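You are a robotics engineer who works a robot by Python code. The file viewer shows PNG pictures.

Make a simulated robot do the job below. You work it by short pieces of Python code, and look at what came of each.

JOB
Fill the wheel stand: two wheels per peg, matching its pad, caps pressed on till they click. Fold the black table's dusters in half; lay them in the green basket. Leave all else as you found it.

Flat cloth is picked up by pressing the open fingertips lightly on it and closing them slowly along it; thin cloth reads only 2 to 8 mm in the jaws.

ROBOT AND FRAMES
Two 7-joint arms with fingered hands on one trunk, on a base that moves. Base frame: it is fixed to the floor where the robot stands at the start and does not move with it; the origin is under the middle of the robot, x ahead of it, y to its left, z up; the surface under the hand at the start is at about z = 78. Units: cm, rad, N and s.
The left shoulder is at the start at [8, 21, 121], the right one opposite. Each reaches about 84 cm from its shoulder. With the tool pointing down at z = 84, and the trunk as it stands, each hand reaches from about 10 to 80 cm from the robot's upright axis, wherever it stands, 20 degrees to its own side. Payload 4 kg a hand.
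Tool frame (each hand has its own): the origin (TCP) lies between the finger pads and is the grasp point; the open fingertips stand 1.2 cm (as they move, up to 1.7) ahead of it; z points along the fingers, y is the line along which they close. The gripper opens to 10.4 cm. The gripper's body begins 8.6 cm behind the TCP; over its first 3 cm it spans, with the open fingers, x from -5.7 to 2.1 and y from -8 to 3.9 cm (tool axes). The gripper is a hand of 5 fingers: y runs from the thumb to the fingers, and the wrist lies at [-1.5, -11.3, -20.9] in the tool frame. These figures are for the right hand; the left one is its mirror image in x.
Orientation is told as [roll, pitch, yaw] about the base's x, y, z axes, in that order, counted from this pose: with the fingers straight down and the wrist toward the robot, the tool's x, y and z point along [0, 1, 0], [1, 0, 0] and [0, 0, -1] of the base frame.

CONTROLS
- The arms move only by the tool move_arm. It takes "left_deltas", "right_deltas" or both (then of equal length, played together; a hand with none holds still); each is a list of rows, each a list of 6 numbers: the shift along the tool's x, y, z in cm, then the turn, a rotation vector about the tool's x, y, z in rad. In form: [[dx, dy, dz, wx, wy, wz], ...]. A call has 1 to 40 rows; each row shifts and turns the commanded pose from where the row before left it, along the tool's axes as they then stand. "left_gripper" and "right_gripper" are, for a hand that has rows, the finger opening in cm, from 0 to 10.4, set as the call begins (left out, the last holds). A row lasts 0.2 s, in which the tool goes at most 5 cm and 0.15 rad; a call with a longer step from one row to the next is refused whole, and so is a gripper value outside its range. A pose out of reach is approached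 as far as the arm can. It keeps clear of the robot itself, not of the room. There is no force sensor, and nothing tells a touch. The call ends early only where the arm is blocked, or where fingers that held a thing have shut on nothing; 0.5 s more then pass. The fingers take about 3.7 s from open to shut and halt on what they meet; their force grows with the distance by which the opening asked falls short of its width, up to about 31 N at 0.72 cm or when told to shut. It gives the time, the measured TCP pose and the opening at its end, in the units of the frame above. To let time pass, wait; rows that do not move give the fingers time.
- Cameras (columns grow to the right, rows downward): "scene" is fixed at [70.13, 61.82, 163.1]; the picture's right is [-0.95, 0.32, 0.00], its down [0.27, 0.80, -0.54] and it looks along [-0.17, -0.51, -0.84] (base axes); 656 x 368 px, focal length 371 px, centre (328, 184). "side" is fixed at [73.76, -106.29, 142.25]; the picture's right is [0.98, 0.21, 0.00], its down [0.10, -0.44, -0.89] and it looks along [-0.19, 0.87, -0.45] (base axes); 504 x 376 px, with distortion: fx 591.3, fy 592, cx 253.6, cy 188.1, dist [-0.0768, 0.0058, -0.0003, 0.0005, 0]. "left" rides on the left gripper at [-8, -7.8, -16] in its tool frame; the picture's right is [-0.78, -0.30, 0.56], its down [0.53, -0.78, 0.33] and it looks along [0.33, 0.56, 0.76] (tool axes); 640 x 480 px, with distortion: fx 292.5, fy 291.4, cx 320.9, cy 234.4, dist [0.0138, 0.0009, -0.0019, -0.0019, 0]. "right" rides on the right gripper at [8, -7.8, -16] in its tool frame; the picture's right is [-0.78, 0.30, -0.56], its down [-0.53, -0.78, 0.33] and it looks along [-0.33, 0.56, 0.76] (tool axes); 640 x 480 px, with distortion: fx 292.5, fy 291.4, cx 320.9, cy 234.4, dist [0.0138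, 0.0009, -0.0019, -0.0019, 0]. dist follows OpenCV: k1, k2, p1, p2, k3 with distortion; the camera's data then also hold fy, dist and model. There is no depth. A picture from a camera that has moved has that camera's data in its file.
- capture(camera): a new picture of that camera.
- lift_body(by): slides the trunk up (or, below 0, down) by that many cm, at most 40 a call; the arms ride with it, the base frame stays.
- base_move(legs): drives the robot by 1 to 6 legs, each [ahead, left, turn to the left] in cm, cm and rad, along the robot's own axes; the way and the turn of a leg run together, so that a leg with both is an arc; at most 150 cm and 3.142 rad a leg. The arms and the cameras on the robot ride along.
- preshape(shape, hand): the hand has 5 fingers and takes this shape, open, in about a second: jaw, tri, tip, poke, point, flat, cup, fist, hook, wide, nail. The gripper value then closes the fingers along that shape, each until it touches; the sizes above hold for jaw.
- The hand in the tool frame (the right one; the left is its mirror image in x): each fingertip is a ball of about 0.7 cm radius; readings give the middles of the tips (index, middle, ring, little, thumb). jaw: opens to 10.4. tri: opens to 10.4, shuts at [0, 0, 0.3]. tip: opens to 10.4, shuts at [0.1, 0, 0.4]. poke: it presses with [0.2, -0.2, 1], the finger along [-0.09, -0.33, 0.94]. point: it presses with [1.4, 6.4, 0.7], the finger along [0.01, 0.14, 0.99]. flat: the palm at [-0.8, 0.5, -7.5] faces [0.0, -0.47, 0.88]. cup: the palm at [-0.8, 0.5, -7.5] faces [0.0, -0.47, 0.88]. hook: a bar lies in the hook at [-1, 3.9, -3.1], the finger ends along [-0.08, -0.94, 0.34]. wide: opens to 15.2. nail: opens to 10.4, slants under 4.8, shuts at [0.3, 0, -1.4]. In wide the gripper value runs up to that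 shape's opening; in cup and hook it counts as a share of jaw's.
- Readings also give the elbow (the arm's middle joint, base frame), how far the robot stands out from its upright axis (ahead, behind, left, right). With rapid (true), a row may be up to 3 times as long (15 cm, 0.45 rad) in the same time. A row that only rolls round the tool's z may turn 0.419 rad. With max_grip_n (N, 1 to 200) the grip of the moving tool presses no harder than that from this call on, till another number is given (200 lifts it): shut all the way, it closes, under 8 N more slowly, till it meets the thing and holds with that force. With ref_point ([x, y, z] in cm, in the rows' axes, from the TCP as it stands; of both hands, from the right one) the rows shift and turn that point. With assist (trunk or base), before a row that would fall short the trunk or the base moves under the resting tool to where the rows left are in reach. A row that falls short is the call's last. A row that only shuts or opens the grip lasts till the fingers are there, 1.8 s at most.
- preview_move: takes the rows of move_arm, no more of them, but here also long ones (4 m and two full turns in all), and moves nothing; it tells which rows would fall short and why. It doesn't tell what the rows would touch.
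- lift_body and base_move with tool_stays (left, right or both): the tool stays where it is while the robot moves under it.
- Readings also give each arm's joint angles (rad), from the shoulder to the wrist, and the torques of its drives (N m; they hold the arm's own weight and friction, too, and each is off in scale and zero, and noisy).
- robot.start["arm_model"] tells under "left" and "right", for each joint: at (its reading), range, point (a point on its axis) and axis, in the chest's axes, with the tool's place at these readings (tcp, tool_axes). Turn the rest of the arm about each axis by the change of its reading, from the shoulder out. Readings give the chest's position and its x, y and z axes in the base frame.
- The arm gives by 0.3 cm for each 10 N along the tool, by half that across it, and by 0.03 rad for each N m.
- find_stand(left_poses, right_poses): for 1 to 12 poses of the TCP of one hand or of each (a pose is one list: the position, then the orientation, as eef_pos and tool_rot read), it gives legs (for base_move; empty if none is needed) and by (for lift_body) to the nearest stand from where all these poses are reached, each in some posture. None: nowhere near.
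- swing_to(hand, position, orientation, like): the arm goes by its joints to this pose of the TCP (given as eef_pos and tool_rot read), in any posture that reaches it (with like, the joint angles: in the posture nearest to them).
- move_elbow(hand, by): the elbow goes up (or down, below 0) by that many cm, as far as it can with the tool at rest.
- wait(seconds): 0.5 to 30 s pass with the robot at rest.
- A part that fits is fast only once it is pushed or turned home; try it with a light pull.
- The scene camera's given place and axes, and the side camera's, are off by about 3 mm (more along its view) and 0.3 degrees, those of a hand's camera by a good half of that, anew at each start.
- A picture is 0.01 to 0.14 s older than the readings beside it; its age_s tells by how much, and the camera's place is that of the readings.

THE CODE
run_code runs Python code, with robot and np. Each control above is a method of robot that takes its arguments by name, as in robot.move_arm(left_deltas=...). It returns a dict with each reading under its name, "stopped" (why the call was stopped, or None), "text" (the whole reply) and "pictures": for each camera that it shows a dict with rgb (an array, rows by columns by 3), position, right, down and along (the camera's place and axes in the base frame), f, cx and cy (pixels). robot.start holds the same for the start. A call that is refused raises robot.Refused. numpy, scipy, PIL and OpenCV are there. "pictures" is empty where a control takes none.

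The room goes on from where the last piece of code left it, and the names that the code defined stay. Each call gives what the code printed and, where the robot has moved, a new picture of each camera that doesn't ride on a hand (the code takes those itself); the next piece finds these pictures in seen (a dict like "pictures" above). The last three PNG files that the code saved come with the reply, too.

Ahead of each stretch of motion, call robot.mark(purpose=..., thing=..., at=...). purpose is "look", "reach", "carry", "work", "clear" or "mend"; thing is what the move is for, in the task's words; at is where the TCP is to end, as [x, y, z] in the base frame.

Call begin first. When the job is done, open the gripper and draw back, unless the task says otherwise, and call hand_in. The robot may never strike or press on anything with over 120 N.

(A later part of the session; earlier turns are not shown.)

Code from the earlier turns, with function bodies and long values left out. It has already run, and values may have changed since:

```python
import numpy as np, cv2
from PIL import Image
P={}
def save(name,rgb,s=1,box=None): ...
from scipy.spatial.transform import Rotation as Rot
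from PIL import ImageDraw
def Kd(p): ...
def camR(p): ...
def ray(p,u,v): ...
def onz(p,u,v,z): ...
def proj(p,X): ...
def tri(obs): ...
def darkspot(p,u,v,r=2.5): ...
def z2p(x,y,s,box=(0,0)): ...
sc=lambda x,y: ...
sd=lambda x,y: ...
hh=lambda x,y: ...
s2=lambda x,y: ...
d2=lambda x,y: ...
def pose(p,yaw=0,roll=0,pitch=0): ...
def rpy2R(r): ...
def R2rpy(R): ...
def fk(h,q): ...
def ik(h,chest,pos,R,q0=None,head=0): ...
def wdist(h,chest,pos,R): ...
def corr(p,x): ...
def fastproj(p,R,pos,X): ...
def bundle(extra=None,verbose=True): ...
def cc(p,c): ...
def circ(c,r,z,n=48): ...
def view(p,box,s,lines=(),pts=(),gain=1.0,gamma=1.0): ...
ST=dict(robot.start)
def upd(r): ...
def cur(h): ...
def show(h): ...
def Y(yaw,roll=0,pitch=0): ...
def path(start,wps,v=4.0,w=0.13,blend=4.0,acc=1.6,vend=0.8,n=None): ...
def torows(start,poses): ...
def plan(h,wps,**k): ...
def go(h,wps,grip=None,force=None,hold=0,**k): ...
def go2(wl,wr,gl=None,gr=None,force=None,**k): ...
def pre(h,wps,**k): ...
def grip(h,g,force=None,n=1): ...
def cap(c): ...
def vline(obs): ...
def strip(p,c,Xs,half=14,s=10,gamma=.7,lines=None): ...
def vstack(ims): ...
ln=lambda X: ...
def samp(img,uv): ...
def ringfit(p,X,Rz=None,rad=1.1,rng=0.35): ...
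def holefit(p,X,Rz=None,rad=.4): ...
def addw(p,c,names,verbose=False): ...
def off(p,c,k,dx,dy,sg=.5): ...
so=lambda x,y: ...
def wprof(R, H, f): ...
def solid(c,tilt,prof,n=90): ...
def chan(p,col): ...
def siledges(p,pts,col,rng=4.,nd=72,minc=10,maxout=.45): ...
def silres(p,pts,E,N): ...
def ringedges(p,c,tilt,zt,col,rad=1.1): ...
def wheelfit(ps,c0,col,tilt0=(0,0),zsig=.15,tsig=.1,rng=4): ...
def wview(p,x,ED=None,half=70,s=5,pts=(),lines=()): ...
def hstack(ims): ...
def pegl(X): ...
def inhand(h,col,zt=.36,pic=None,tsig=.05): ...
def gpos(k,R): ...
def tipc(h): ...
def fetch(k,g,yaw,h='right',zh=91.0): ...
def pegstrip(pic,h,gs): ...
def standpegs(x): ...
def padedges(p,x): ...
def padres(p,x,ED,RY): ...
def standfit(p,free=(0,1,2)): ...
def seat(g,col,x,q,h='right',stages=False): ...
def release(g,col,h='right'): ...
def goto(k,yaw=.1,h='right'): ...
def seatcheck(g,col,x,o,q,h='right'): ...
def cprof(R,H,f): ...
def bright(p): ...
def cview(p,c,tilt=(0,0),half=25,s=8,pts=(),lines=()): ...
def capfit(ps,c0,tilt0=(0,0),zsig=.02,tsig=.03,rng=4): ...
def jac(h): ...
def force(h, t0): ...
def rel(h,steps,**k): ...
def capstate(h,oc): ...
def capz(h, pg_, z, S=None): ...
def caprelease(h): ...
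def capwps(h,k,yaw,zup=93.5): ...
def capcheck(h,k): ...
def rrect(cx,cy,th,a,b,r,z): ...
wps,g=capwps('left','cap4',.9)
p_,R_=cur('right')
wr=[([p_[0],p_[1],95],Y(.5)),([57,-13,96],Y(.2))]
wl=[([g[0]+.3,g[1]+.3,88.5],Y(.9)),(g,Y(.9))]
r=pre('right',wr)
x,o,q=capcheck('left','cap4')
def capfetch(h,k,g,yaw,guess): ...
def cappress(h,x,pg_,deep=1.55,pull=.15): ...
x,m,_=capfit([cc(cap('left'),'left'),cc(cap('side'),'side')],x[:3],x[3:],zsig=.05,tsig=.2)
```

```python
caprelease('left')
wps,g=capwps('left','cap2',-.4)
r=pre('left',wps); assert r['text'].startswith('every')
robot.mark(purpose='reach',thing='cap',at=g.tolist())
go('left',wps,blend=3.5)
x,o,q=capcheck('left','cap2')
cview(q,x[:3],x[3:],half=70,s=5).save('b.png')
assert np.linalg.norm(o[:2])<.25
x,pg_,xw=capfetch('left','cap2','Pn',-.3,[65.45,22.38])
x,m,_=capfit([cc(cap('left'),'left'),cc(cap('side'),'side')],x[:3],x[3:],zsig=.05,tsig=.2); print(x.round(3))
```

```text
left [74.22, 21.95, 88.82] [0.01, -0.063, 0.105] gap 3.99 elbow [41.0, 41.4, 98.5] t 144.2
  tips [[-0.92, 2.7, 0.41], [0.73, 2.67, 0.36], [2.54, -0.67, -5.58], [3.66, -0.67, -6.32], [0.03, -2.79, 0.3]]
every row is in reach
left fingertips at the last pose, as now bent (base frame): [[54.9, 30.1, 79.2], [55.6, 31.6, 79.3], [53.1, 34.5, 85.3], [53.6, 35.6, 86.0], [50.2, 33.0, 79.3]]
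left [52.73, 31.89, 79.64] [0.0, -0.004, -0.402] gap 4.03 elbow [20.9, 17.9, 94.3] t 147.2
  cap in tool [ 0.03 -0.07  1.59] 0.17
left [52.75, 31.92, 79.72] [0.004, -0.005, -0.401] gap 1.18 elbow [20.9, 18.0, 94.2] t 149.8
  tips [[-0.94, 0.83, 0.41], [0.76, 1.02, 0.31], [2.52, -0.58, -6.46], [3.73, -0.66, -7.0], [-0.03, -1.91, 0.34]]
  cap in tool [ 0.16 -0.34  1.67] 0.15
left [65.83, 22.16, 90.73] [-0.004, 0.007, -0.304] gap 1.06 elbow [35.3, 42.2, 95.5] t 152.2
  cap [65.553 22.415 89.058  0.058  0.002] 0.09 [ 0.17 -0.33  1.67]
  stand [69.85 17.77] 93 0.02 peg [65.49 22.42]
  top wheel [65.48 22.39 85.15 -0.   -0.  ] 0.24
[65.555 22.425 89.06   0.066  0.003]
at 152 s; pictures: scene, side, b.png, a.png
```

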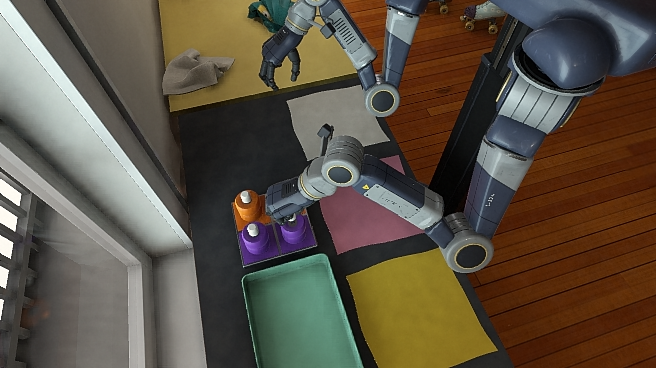

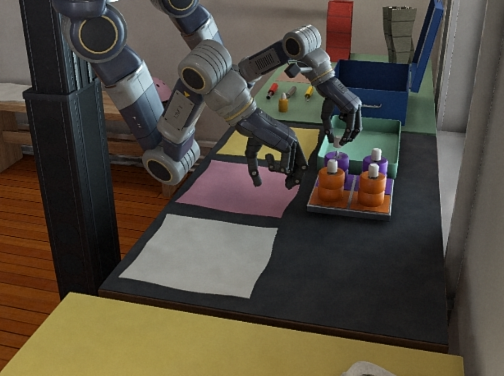

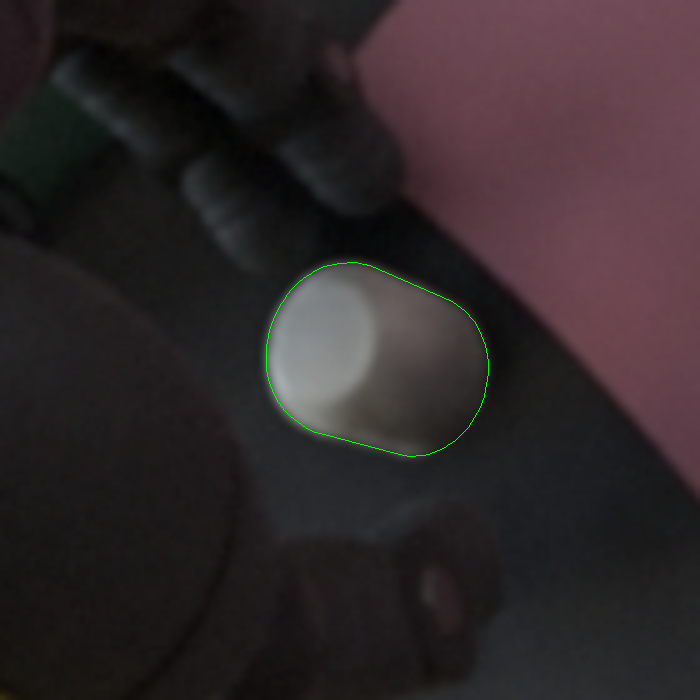

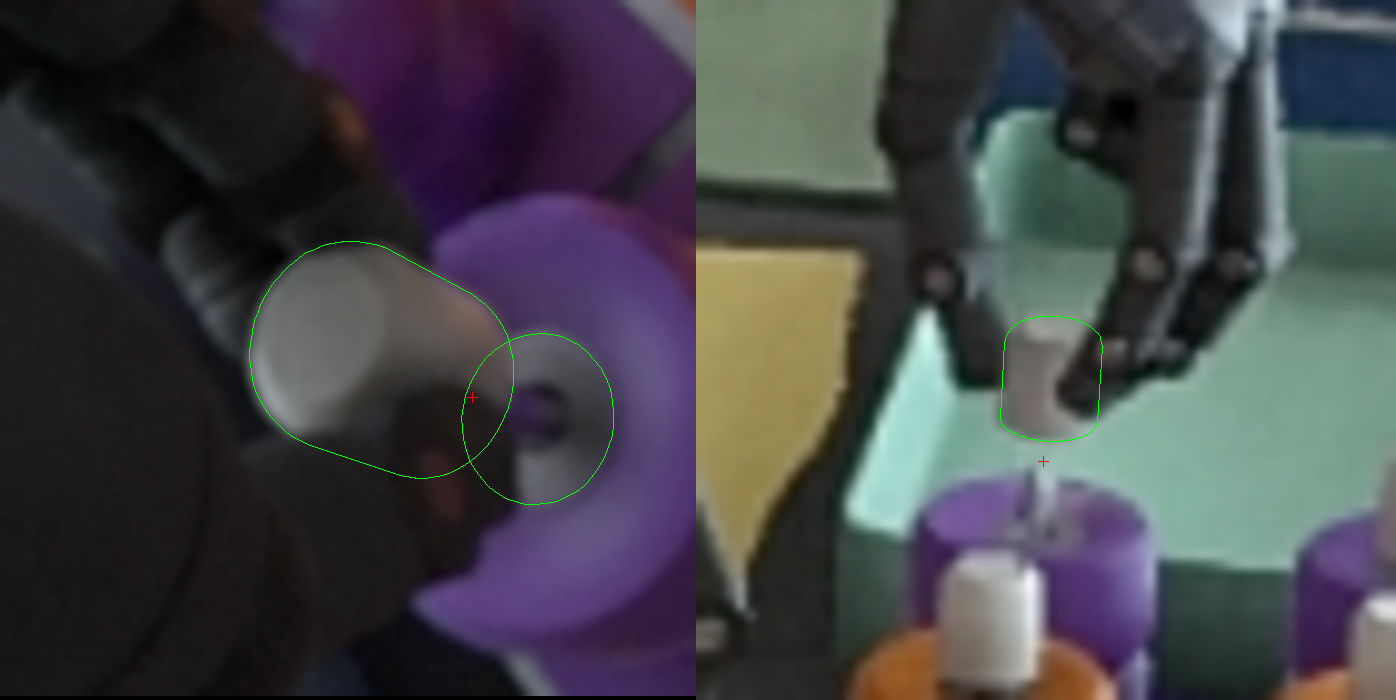

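```python
x[3]=.045; x[1]-=.015
print(cappress('left',x,np.array([65.48,22.40]),deep=1.55,pull=.05))
```

```text
left [65.73, 22.17, 88.9] [-0.042, -0.014, -0.305] gap 1.1 elbow [33.1, 41.5, 94.4] t 153.7
  on tip: cmd 88.88 [-1.8  0.2 -0.1]
  cap [65.47  22.449 87.218 -0.066  0.046] tool [ 0.26 -0.36  1.67] fit 0.12 gap 1.1
left [65.68, 21.96, 88.33] [-0.04, -0.03, -0.305] gap 1.25 elbow [32.6, 41.5, 94.2] t 155.1
  pressed: cmd 87.01 [-1.5 -1.9 24.6]
  cap free fit [65.425 22.409 86.91   0.001 -0.   ] 0.17 stand [69.83 17.76]
left [65.7, 21.96, 88.53] [-0.042, -0.012, -0.306] gap 1.18 elbow [33.1, 41.6, 94.4] t 156.0
  pulled: cmd 88.61 [-1.9 -1.8 -2.3]
  cap free fit [65.467 22.427 86.862 -0.001 -0.   ] 0.17 stand [69.83 17.77]
(np.float64(86.91045768216777), np.float64(86.86241202632647))
at 156 s; pictures: scene, side, a.png
```

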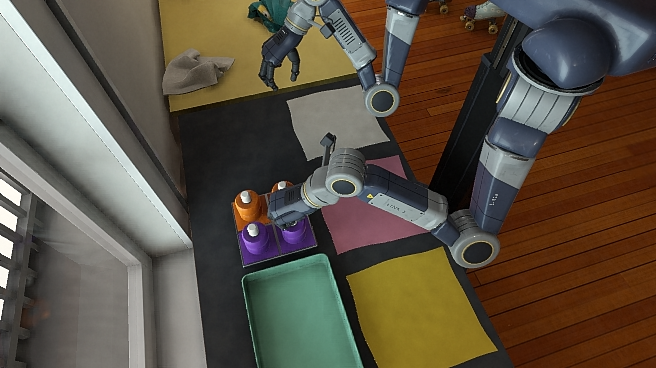

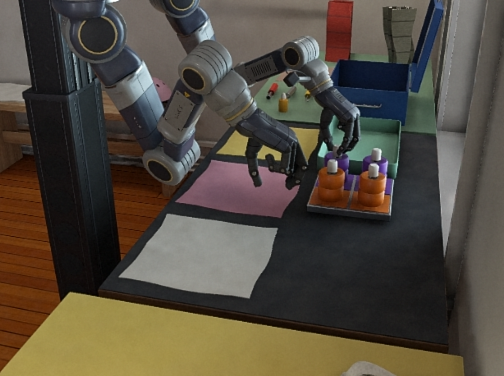

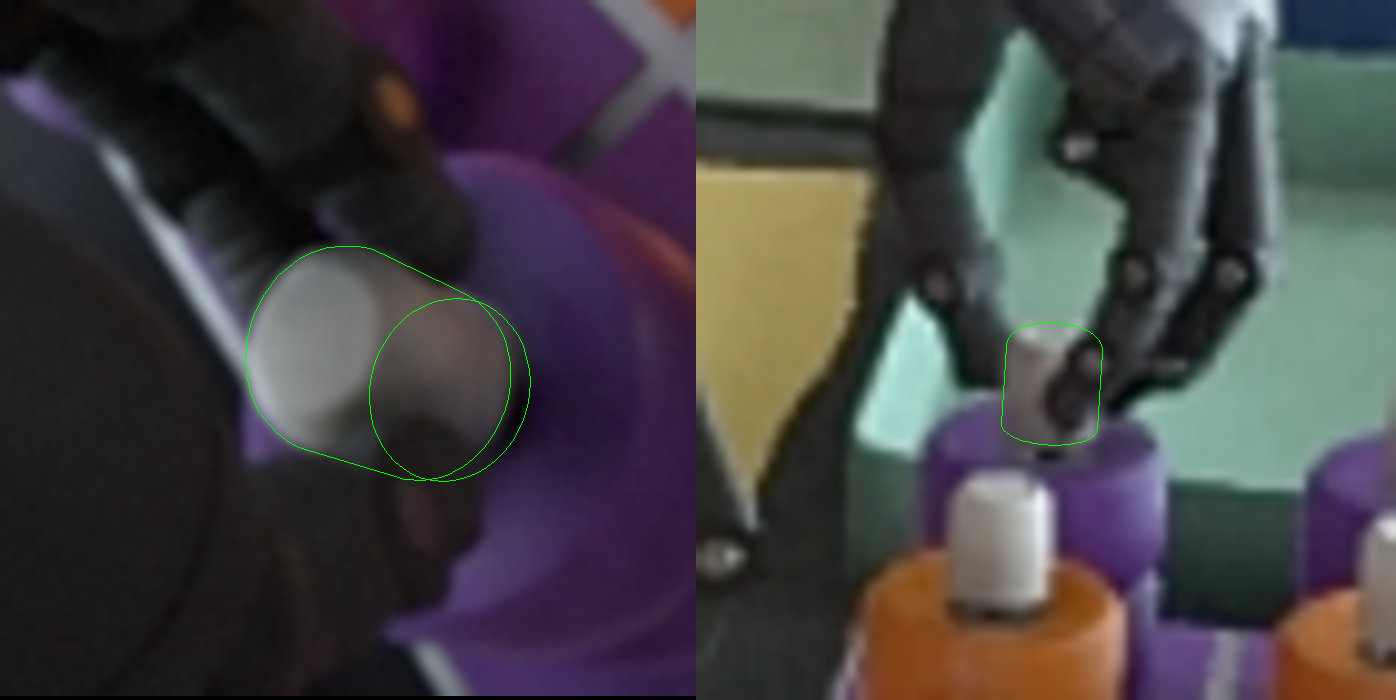

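```python
T0=np.array(ST['left_joint torques'])
rel('left',[[0,0,.15],[0,0,.15]]); show('left'); print(force('left',T0).round(1))
xb,q=capz('left',np.array([65.48,22.40]),86.88)
# meanwhile: outlines of the dusters from the start pictures
def mask(p,col):
    a=cv2.GaussianBlur(p['rgb'],(0,0),.7).astype(float); R,Gc,Bc=a[...,0],a[...,1],a[...,2]
    if col=='pink': return (R>Gc*1.25)&(Bc>Gc*1.02)&(R>Bc*1.1)&(R>70)
    if col=='yel': return (R>Bc*1.5)&(Gc>Bc*1.4)&(Gc>R*.7)&(R>70)
    return (a.min(2)>75)&(a.max(2)-a.min(2)<25)
def topview(p,z=78.25,box=(24,-30,62,66),s=12):
    xs=np.arange(box[2],box[0],-1/s); ys=np.arange(box[3],box[1],-1/s)
    Xg,Yg=np.meshgrid(xs,ys,indexing='ij'); pts=np.c_[Xg.ravel(),Yg.ravel(),np.full(Xg.size,z)]
    Xc=(pts-p['position'])@camR(p).T; ok=Xc[:,2]>3; x=Xc[:,0]/np.maximum(Xc[:,2],1e-3); y=Xc[:,1]/np.maximum(Xc[:,2],1e-3)
    d=p.get('dist',np.zeros(5)); r2=x*x+y*y; k=1+d[0]*r2+d[1]*r2*r2; ok&=r2<3
    u=p['f']*(x*k+2*d[2]*x*y+d[3]*(r2+2*x*x))+p['cx']; v=p.get('fy',p['f'])*(y*k+d[2]*(r2+2*y*y)+2*d[3]*x*y)+p['cy']; u[~ok]=-9
    im=Image.fromarray(cv2.remap(p['rgb'],u.reshape(Xg.shape).astype('f4'),v.reshape(Xg.shape).astype('f4'),cv2.INTER_CUBIC))
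    dr=ImageDraw.Draw(im)
    for xx in range(int(np.ceil(box[0]/5)*5),int(box[2])+1,5):
        dr.text((2,(box[2]-xx)*s-5),str(xx),fill=(0,255,255))
        for yy in range(int(np.ceil(box[1]/5)*5),int(box[3])+1,5):
            a,b=(box[3]-yy)*s,(box[2]-xx)*s; dr.line([(a-3,b),(a+3,b)],fill=(0,255,255)); dr.line([(a,b-3),(a,b+3)],fill=(0,255,255))
    for yy in range(int(np.ceil(box[1]/5)*5),int(box[3])+1,5): dr.text(((box[3]-yy)*s-5,2),str(yy),fill=(0,255,255))
    return im
vstack([topview(cc(P['scene'],'scene'),s=14),topview(cc(P['side'],'side'),s=14)]).save('a.png')
o,r_=ray(cc(P['side'],'side'),*d2(405,490)); print('bench leg',o+r_*(-o[2]/r_[2]))
```

```text
left [65.68, 21.97, 88.57] [-0.044, -0.009, -0.305] gap 1.14 elbow [33.1, 41.6, 94.4] t 156.5
[ 0.6  0.1 -4.1]
  cap free fit [65.465 22.42  86.87   0.     0.001] 0.14 stand [69.82 17.76]
bench leg [-32.2039808  150.02324708   0.        ]
at 157 s; pictures: scene, side, a.png
```

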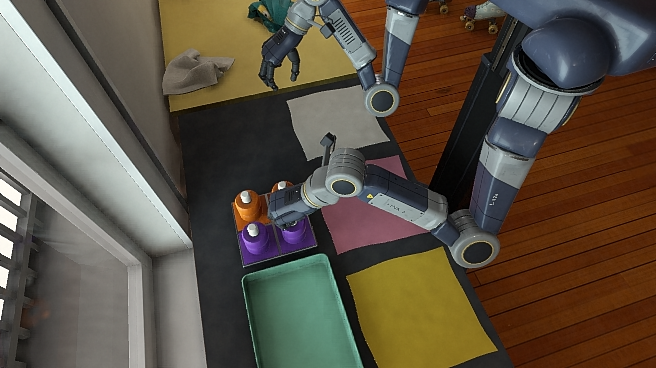

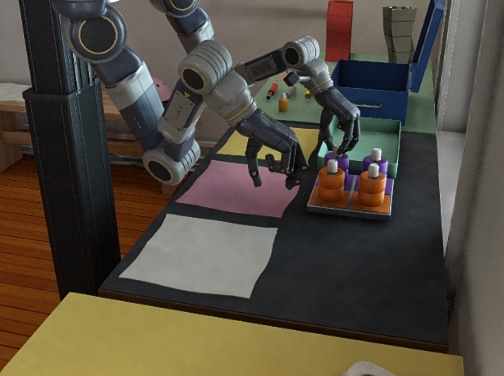

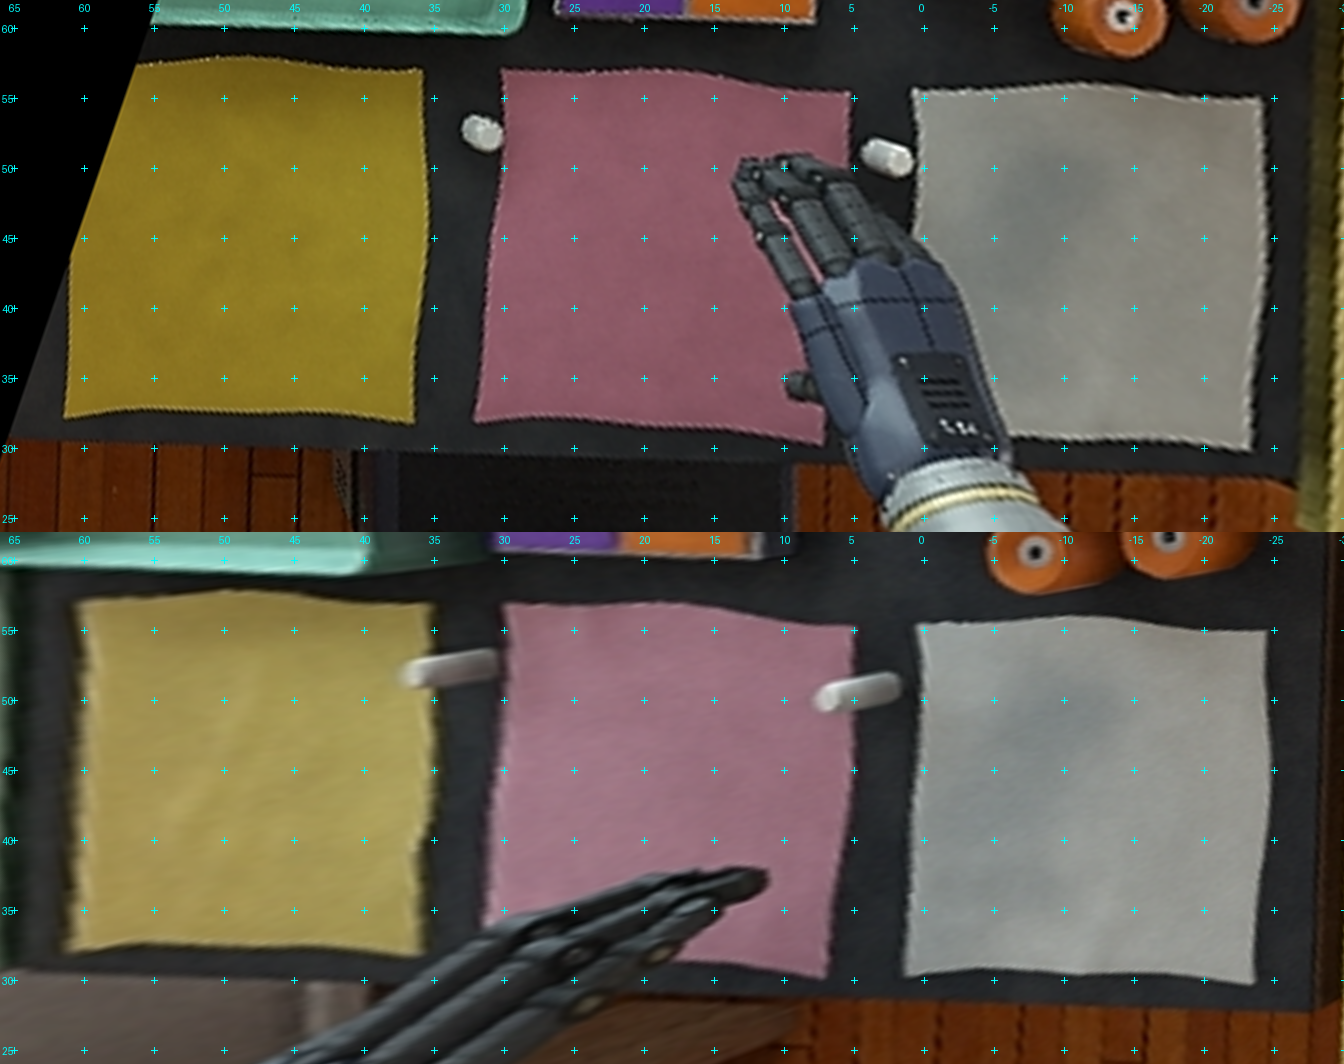

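```python
caprelease('left')
p_,R_=cur('left')
wl=[([p_[0],p_[1],95],Y(-.3)),([57.5,12,96],Y(-.25))]
r=pre('left',wl); assert r['text'].startswith('every')
go('left',wl)
robot.mark(purpose='reach',thing='grey duster',at=[42.8,-12,79.1])
r=upd(robot.base_move(legs=[[-14,-7.5,0]])); print(ST['robot x, y, heading'],ST['stands out']); show('left'); show('right')
upd(robot.preshape(shape='jaw',hand='left')); upd(robot.preshape(shape='jaw',hand='right')); show('left'); show('right')
def pre2(wl,wr,**k):
    n=max(len(plan('left',wl,**k)),len(plan('right',wr,**k)))
    r=robot.preview_move(left_deltas=plan('left',wl,n=n,**k),right_deltas=plan('right',wr,n=n,**k)); print(r['text']); return r
for yw in (.0,.1,.2):
    print(yw); pre2([([43.05,-2.15,85],Y(-yw)),([43.05,-2.15,79.2],Y(-yw))],[([42.5,-21.75,85],Y(yw)),([42.5,-21.75,79.2],Y(yw))])
S_=cap('side'); C_=cap('scene')
hstack([view(S_,(300,135,410,225),7),view(C_,(220,165,330,275),6)]).save('a.png')
```

```text
left [65.76, 22.16, 88.96] [-0.042, -0.014, -0.304] gap 4.07 elbow [33.2, 41.7, 94.5] t 158.0
  tips [[-0.96, 2.73, 0.43], [0.94, 2.7, 0.42], [2.48, -0.74, -5.73], [3.62, -0.83, -6.19], [0.15, -2.83, 0.26]]
every row is in reach
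left fingertips at the last pose, as now bent (base frame): [[59.9, 10.4, 95.6], [60.4, 12.1, 95.6], [57.4, 14.5, 101.7], [57.6, 15.6, 102.2], [54.9, 12.7, 95.7]]
left [57.49, 11.92, 96.0] [0.002, 0.0, -0.248] gap 4.07 elbow [40.8, 37.9, 97.1] t 159.9
[1.92, 2.89, -0.006] [48.0, 27.0, 35.0, 32.0]
left [43.51, 4.25, 96.02] [0.002, -0.002, -0.251] gap 4.07 elbow [26.9, 30.4, 97.1] t 161.8
right [42.91, -20.82, 96.06] [0.002, -0.004, 0.201] gap 3.91 elbow [19.6, -9.7, 93.9] t 161.8
left [43.65, 4.3, 95.96] [0.002, 0.0, -0.251] gap 9.84 elbow [26.9, 30.4, 97.1] t 163.6
right [43.04, -20.76, 96.0] [0.002, -0.002, 0.201] gap 9.88 elbow [19.6, -9.7, 94.0] t 163.6
0.0
every row is in reach
left fingertips at the last pose, as now bent (base frame): [[48.8, -2.8, 79.0], [48.9, -1.1, 78.9], [48.9, 0.6, 79.3], [48.7, 2.1, 81.2], [37.0, -2.2, 79.1]]
right fingertips at the last pose, as now bent (base frame): [[48.4, -21.1, 78.9], [48.3, -22.8, 78.8], [47.5, -24.5, 79.0], [47.2, -26.0, 80.6], [36.6, -21.7, 79.0]]
0.1
every row is in reach
left fingertips at the last pose, as now bent (base frame): [[48.7, -3.4, 79.0], [49.0, -1.7, 78.9], [49.2, 0.0, 79.3], [49.1, 1.5, 81.2], [37.0, -1.6, 79.1]]
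right fingertips at the last pose, as now bent (base frame): [[48.3, -20.6, 78.9], [48.4, -22.3, 78.8], [47.7, -24.0, 79.0], [47.6, -25.6, 80.6], [36.6, -22.3, 79.0]]
0.2
every row is in reach
left fingertips at the last pose, as now bent (base frame): [[48.6, -3.9, 79.0], [49.0, -2.3, 78.9], [49.4, -0.6, 79.3], [49.5, 0.9, 81.2], [37.1, -1.0, 79.1]]
right fingertips at the last pose, as now bent (base frame): [[48.1, -20.0, 78.9], [48.4, -21.7, 78.8], [47.9, -23.5, 79.0], [47.9, -25.0, 80.6], [36.7, -22.9, 79.0]]
at 164 s; pictures: scene, side, a.png
```

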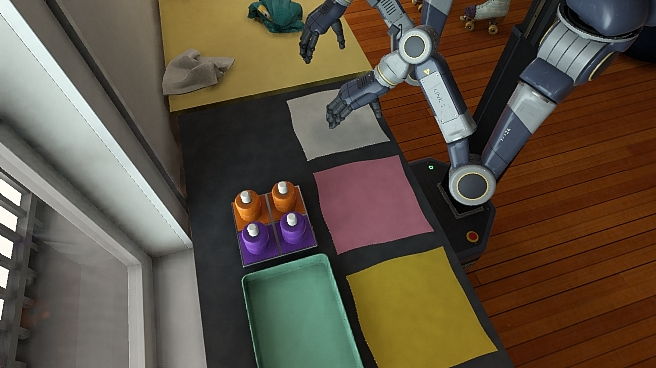

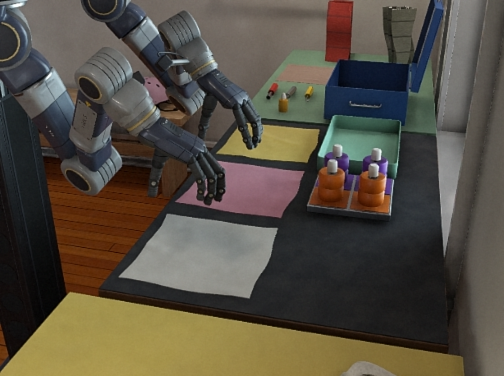

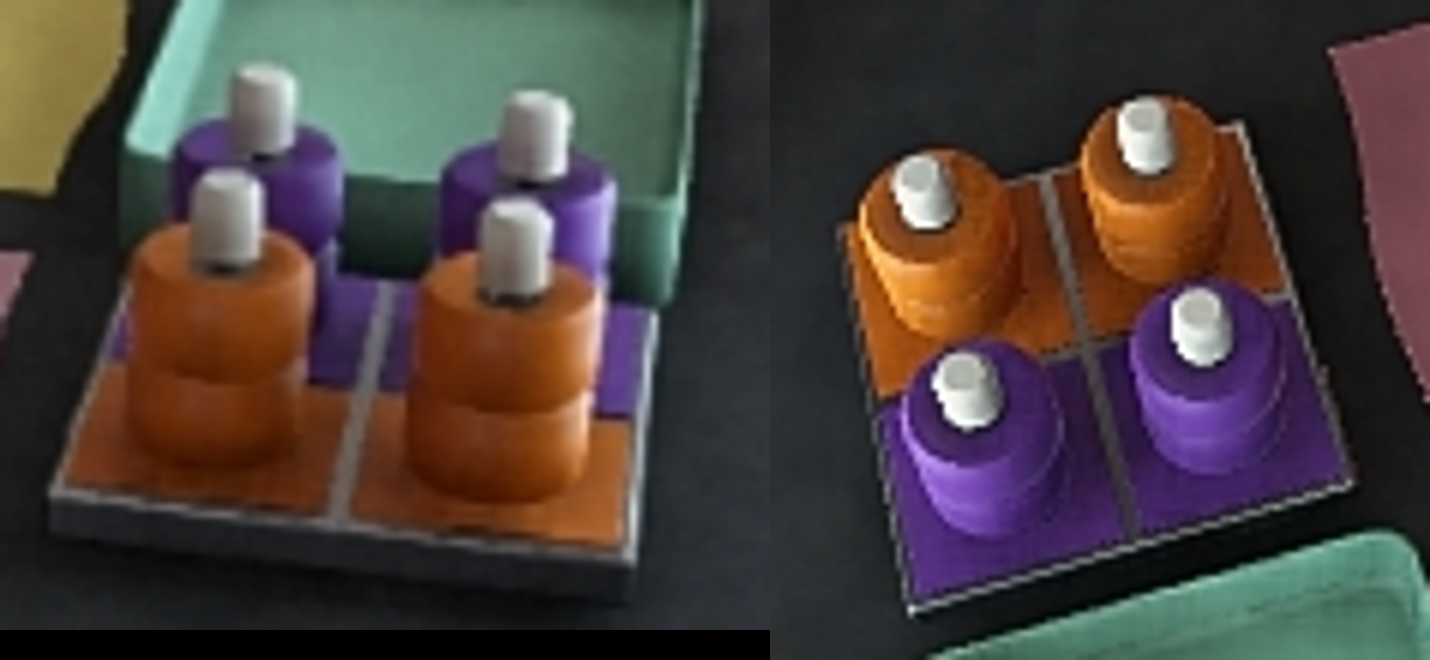

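```python
def pinchposes(c,th,half=10.0,yw=.15):
    e=np.array([-np.sin(th),np.cos(th)])
    return (np.array(c)+half*e,Y(th-yw)),(np.array(c)-half*e,Y(th+yw))
(pl,Rl),(pr,Rr)=pinchposes([42.85,-11.95],-.027)
robot.mark(purpose='reach',thing='grey duster',at=[pr[0],pr[1],79.1])
go2([(np.r_[pl,85],Rl),(np.r_[pl,79.8],Rl)],[(np.r_[pr,85],Rr),(np.r_[pr,79.8],Rr)],gl=5,gr=5,v=2.2,vend=.4,acc=.8)
TL,TR=np.array(ST['left_joint torques']),np.array(ST['right_joint torques'])
print(ST['left_fingertips'],ST['right_fingertips'])
def rel2(sl,sr,**k):
    a={}
    for h,st in (('left',sl),('right',sr)):
        R_=cur(h)[1]; a[h+'_deltas']=[[float(v) for v in R_.T@np.array(s_,float)]+[0.,0.,0.] for s_ in st]
    r=upd(robot.move_arm(**a,**k)); show('left'); show('right'); return r
zl,zr=cur('left')[0][2],cur('right')[0][2]
rel2([[0,0,(79.05-zl)/2]]*2,[[0,0,(79.05-zr)/2]]*2)
print(force('left',TL).round(1),force('right',TR).round(1)); print(ST['left_fingertips'],ST['right_fingertips'])
def look(X,name='a.png',hs=45,hc=45):
    S_=cc(cap('side'),'side'); C_=cc(cap('scene'),'scene'); ims=[]
    for p,hf in ((S_,hs),(C_,hc)):
        u,v=proj(p,X).round().astype(int); ims.append(view(p,(u-int(hf*1.3),v-hf,u+int(hf*1.3),v+hf),270/hf,gamma=.8))
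    L_=cap('left'); R__=cap('right')
    vstack([hstack(ims),hstack([view(L_,(0,0,640,480),1.1,gamma=.8),view(R__,(0,0,640,480),1.1,gamma=.8)])]).save(name)
    return S_,C_,cc(L_,'left'),cc(R__,'right')
_=look([43,-12,82],hs=70)
```

```text
left [43.08, -1.96, 79.87] [0.003, 0.002, -0.178] gap 4.98 elbow [20.5, 28.2, 93.2] t 166.8
right [42.59, -21.95, 79.88] [0.0, 0.002, 0.126] gap 4.98 elbow [2.5, -25.2, 92.7] t 166.8
[[-0.65, 3.2, 0.37], [1.08, 3.23, 0.41], [2.8, 3.31, -0.02], [4.24, 3.55, -1.19], [0.01, -3.33, 0.27]] [[0.51, 3.14, 0.47], [-1.14, 3.14, 0.4], [-2.7, 3.27, 0.04], [-4.35, 3.5, -1.24], [0.03, -3.29, 0.32]]
left [43.11, -2.03, 79.27] [0.002, -0.002, -0.18] gap 4.98 elbow [20.2, 28.2, 93.1] t 167.7
right [42.55, -21.95, 79.21] [-0.002, 0.0, 0.124] gap 4.98 elbow [2.2, -25.5, 92.9] t 167.7
[ 1.1 -2.5  3.5] [ 2.9 -0.4  2.3]
[[-0.65, 3.2, 0.37], [1.09, 3.23, 0.34], [2.8, 3.31, -0.02], [4.24, 3.55, -1.19], [0.01, -3.33, 0.27]] [[0.51, 3.14, 0.47], [-1.14, 3.14, 0.4], [-2.7, 3.27, 0.04], [-4.35, 3.5, -1.24], [0.07, -3.16, 0.33]]
at 168 s; pictures: scene, side, a.png
```

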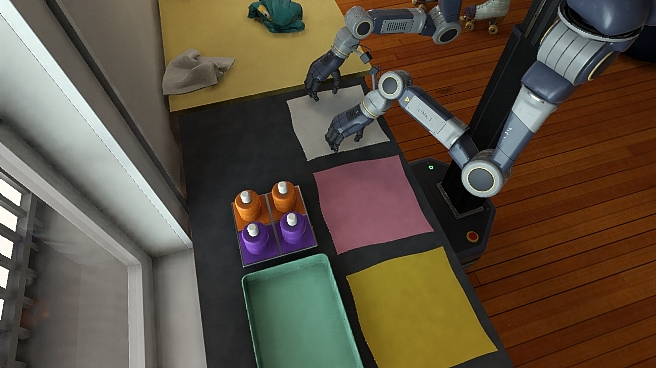

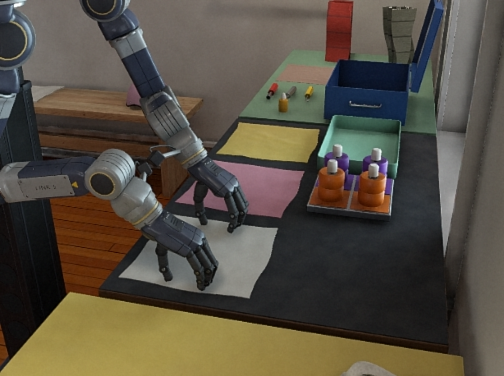

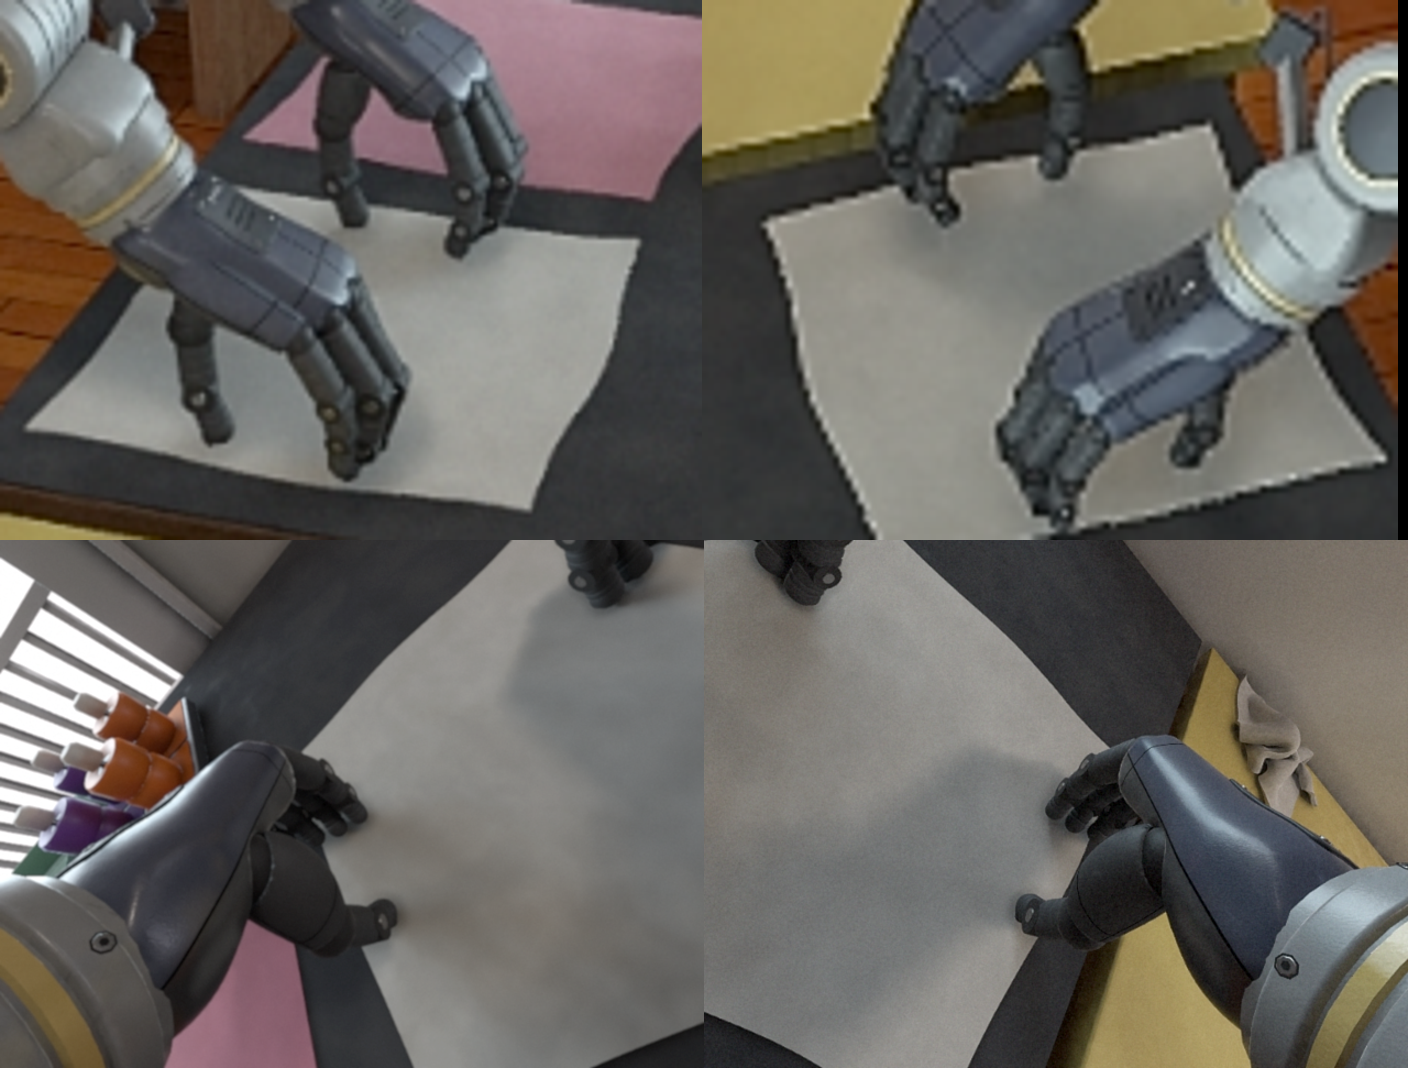

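```python
def grip2(g,force_=None,n=1):
    a=dict(left_deltas=[[0.]*6]*n,right_deltas=[[0.]*6]*n,left_gripper=g,right_gripper=g)
    if force_ is not None: a['max_grip_n']=force_
    r=upd(robot.move_arm(**a)); show('left'); show('right'); print(ST['left_fingertips'],ST['right_fingertips']); return r
robot.mark(purpose='work',thing='grey duster',at=[pr[0],pr[1],79.1])
grip2(0,7.5)
print(force('left',TL).round(1),force('right',TR).round(1))
_=look([43,-12,82],hs=70)
```

```text
left [43.22, -1.99, 79.2] [0.002, -0.005, -0.178] gap 1.41 elbow [20.1, 28.2, 93.1] t 170.4
right [42.62, -21.89, 79.2] [0.0, 0.0, 0.126] gap 0.34 elbow [2.2, -25.4, 92.9] t 170.4
[[-0.62, -0.03, 0.31], [1.04, 2.35, 0.25], [2.81, 0.65, 0.11], [4.33, 0.88, -1.16], [0.01, -0.96, 0.13]] [[0.62, 0.02, 0.25], [-1.15, 0.51, 0.31], [-2.65, 0.05, 0.12], [-4.26, 0.17, -1.15], [0.06, -1.49, 0.2]]
[ 4.  -1.8  2.3] [2.3 0.9 2.1]
at 170 s; pictures: scene, side, a.png
```

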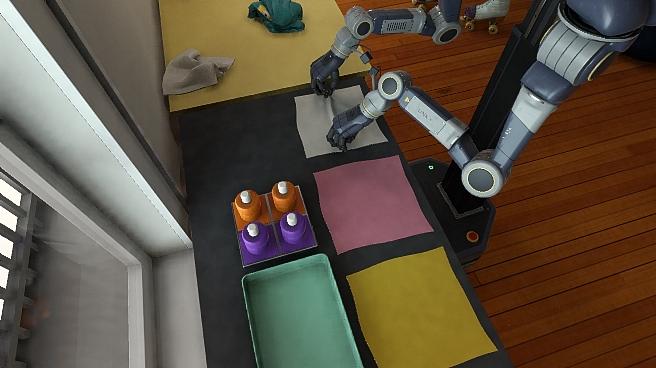

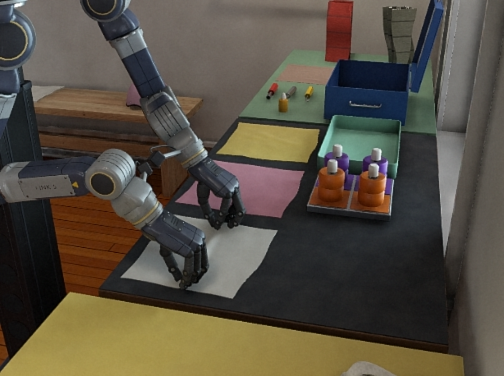

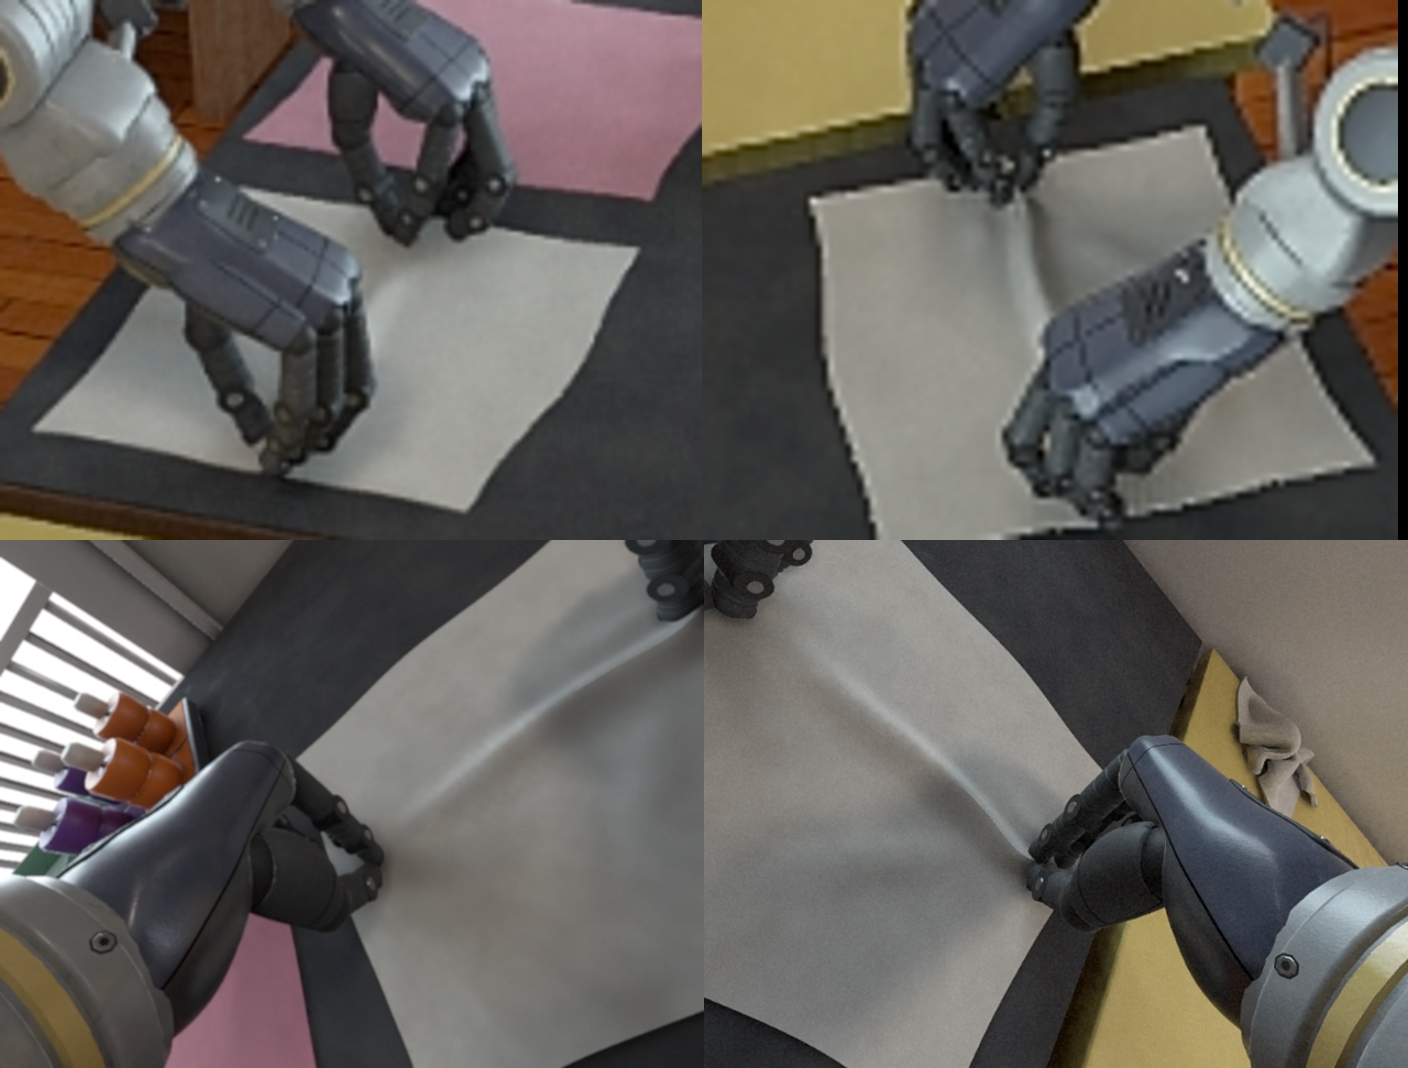

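```python
S_,C_,L_,R__=_
hstack([view(L_,(270,200,430,380),4.3,gamma=.6),view(R__,(230,200,390,380),4.3,gamma=.6)]).save('a.png')
bx=(26,-28,60,5)
vstack([hstack([topview(C_,box=bx,s=18),topview(S_,box=bx,s=18)]),hstack([topview(L_,box=bx,s=18),topview(R__,box=bx,s=18)])]).save('b.png')
```

```text
at 170 s; pictures: a.png, b.png
```

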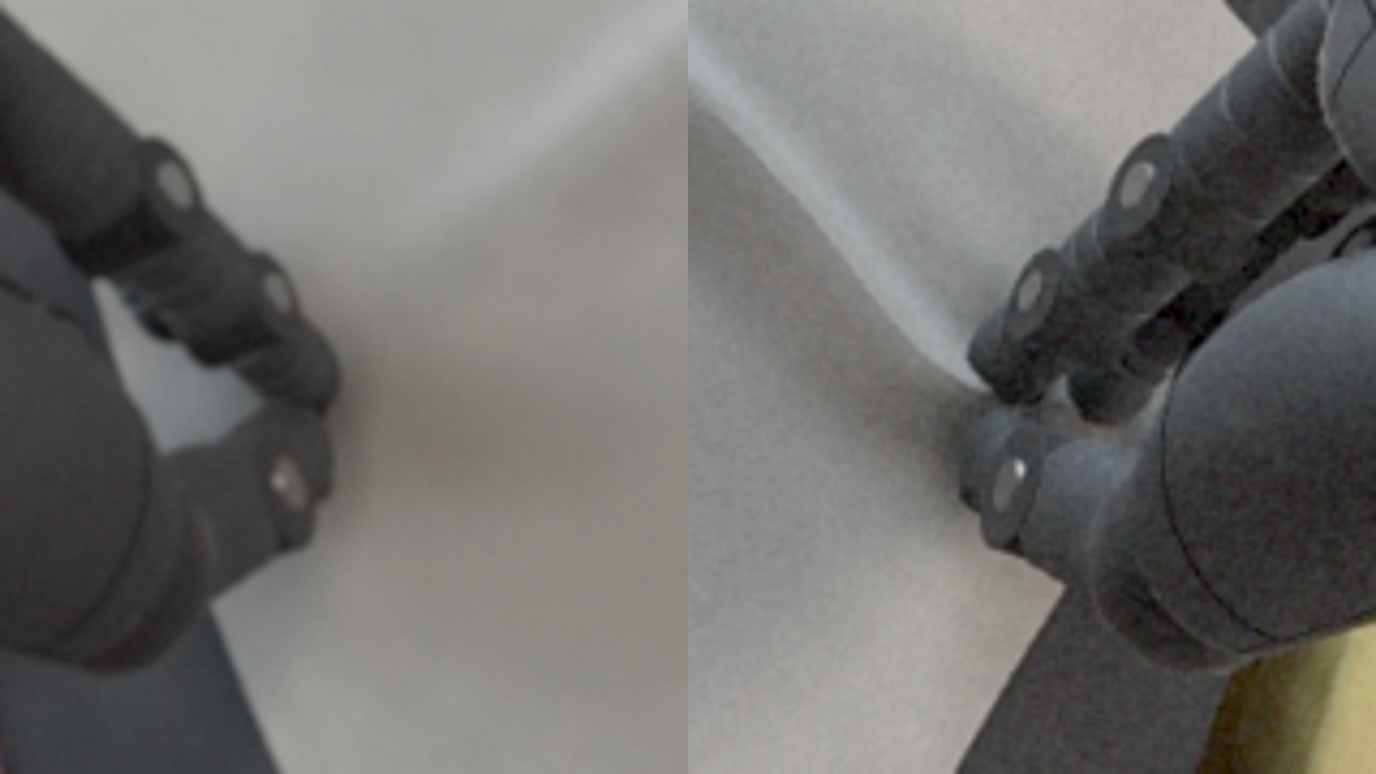

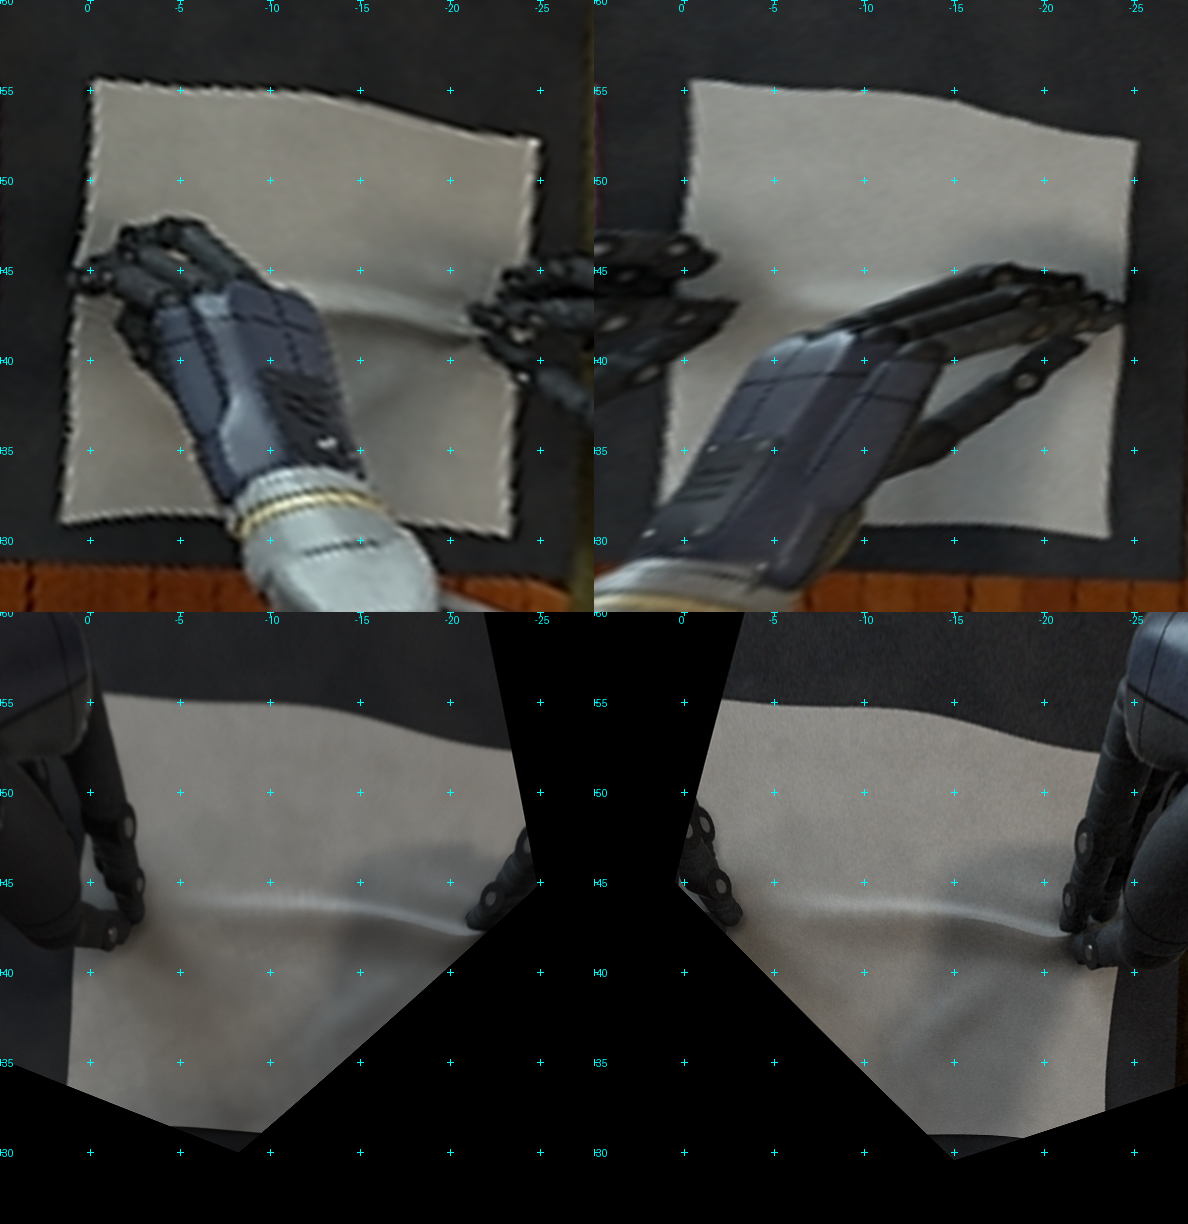

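```python
robot.mark(purpose='mend',thing='grey duster',at=[43.2,-2.1,79.1])
Rl2=Rot.from_rotvec([0,-.028,0]).as_matrix()@Rl
p_,R_=cur('left'); c0=np.array([p_[0]-.1,p_[1],79.05])   # the aim stood about here
poses=[(np.array([43.2,-2.1,79.9]),Rl2)]+[(np.array([43.2,-2.1,80.0]),Rl2)]*7
upd(robot.move_arm(left_deltas=torows((c0,R_),poses),left_gripper=5.4,max_grip_n=25)); show('left')
TL=np.array(ST['left_joint torques']); print(ST['left_fingertips'])
p_,R_=cur('left')
upd(robot.move_arm(left_deltas=torows(cur('left'),[(np.array([43.2,-2.1,z]),Rl2) for z in (79.55,79.25,79.05)]))); show('left')
print(force('left',TL).round(1),ST['left_fingertips'])
p_,R_=cur('left'); print((np.array(ST['left_fingertips'])@R_.T+p_).round(2))
```

```text
left [43.18, -2.14, 80.03] [0.0, -0.024, -0.178] gap 5.36 elbow [20.1, 28.2, 93.1] t 172.3
[[-0.56, 3.42, 0.39], [1.12, 3.42, 0.38], [2.81, 3.56, -0.02], [4.38, 3.64, -1.27], [0.0, -3.44, 0.27]]
left [43.19, -2.02, 79.33] [0.009, -0.024, -0.178] gap 5.4 elbow [20.1, 28.3, 93.1] t 173.1
[-2.2  1.8  6.6] [[-0.56, 3.42, 0.39], [1.12, 3.42, 0.38], [2.81, 3.56, -0.02], [4.38, 3.64, -1.27], [0.0, -3.44, 0.27]]
[[46.47 -3.17 79.02]
 [46.76 -1.52 79.04]
 [47.19  0.12 79.46]
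 [47.51  1.64 80.73]
 [39.81 -1.41 78.98]]
at 173 s; pictures: scene, side
```

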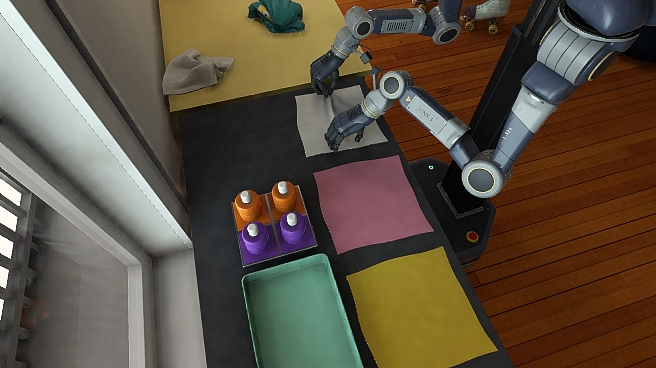

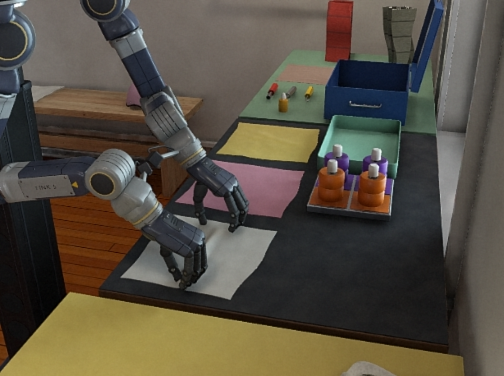

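```python
robot.mark(purpose='work',thing='grey duster',at=[43.2,-2.1,79.1])
grip('left',0,force=25)
print(force('left',TL).round(1))
S_,C_,L_,R__=look([43,-12,82],hs=70)
vstack([hstack([topview(C_,box=bx,s=18),topview(S_,box=bx,s=18)]),hstack([view(L_,(270,200,430,380),3.7,gamma=.6),view(R__,(230,200,390,380),3.7,gamma=.6)])]).save('b.png')
```

```text
left [43.25, -2.12, 79.32] [0.007, -0.028, -0.178] gap 0.27 elbow [20.2, 28.3, 93.1] t 176.4
  tips [[-0.53, -0.09, 0.35], [1.03, 0.22, 0.19], [2.89, 0.01, 0.07], [4.26, 0.07, -1.2], [-0.1, -1.33, 0.13]]
[ 1.2 -2.1  4.6]
at 176 s; pictures: scene, side, a.png, b.png
```

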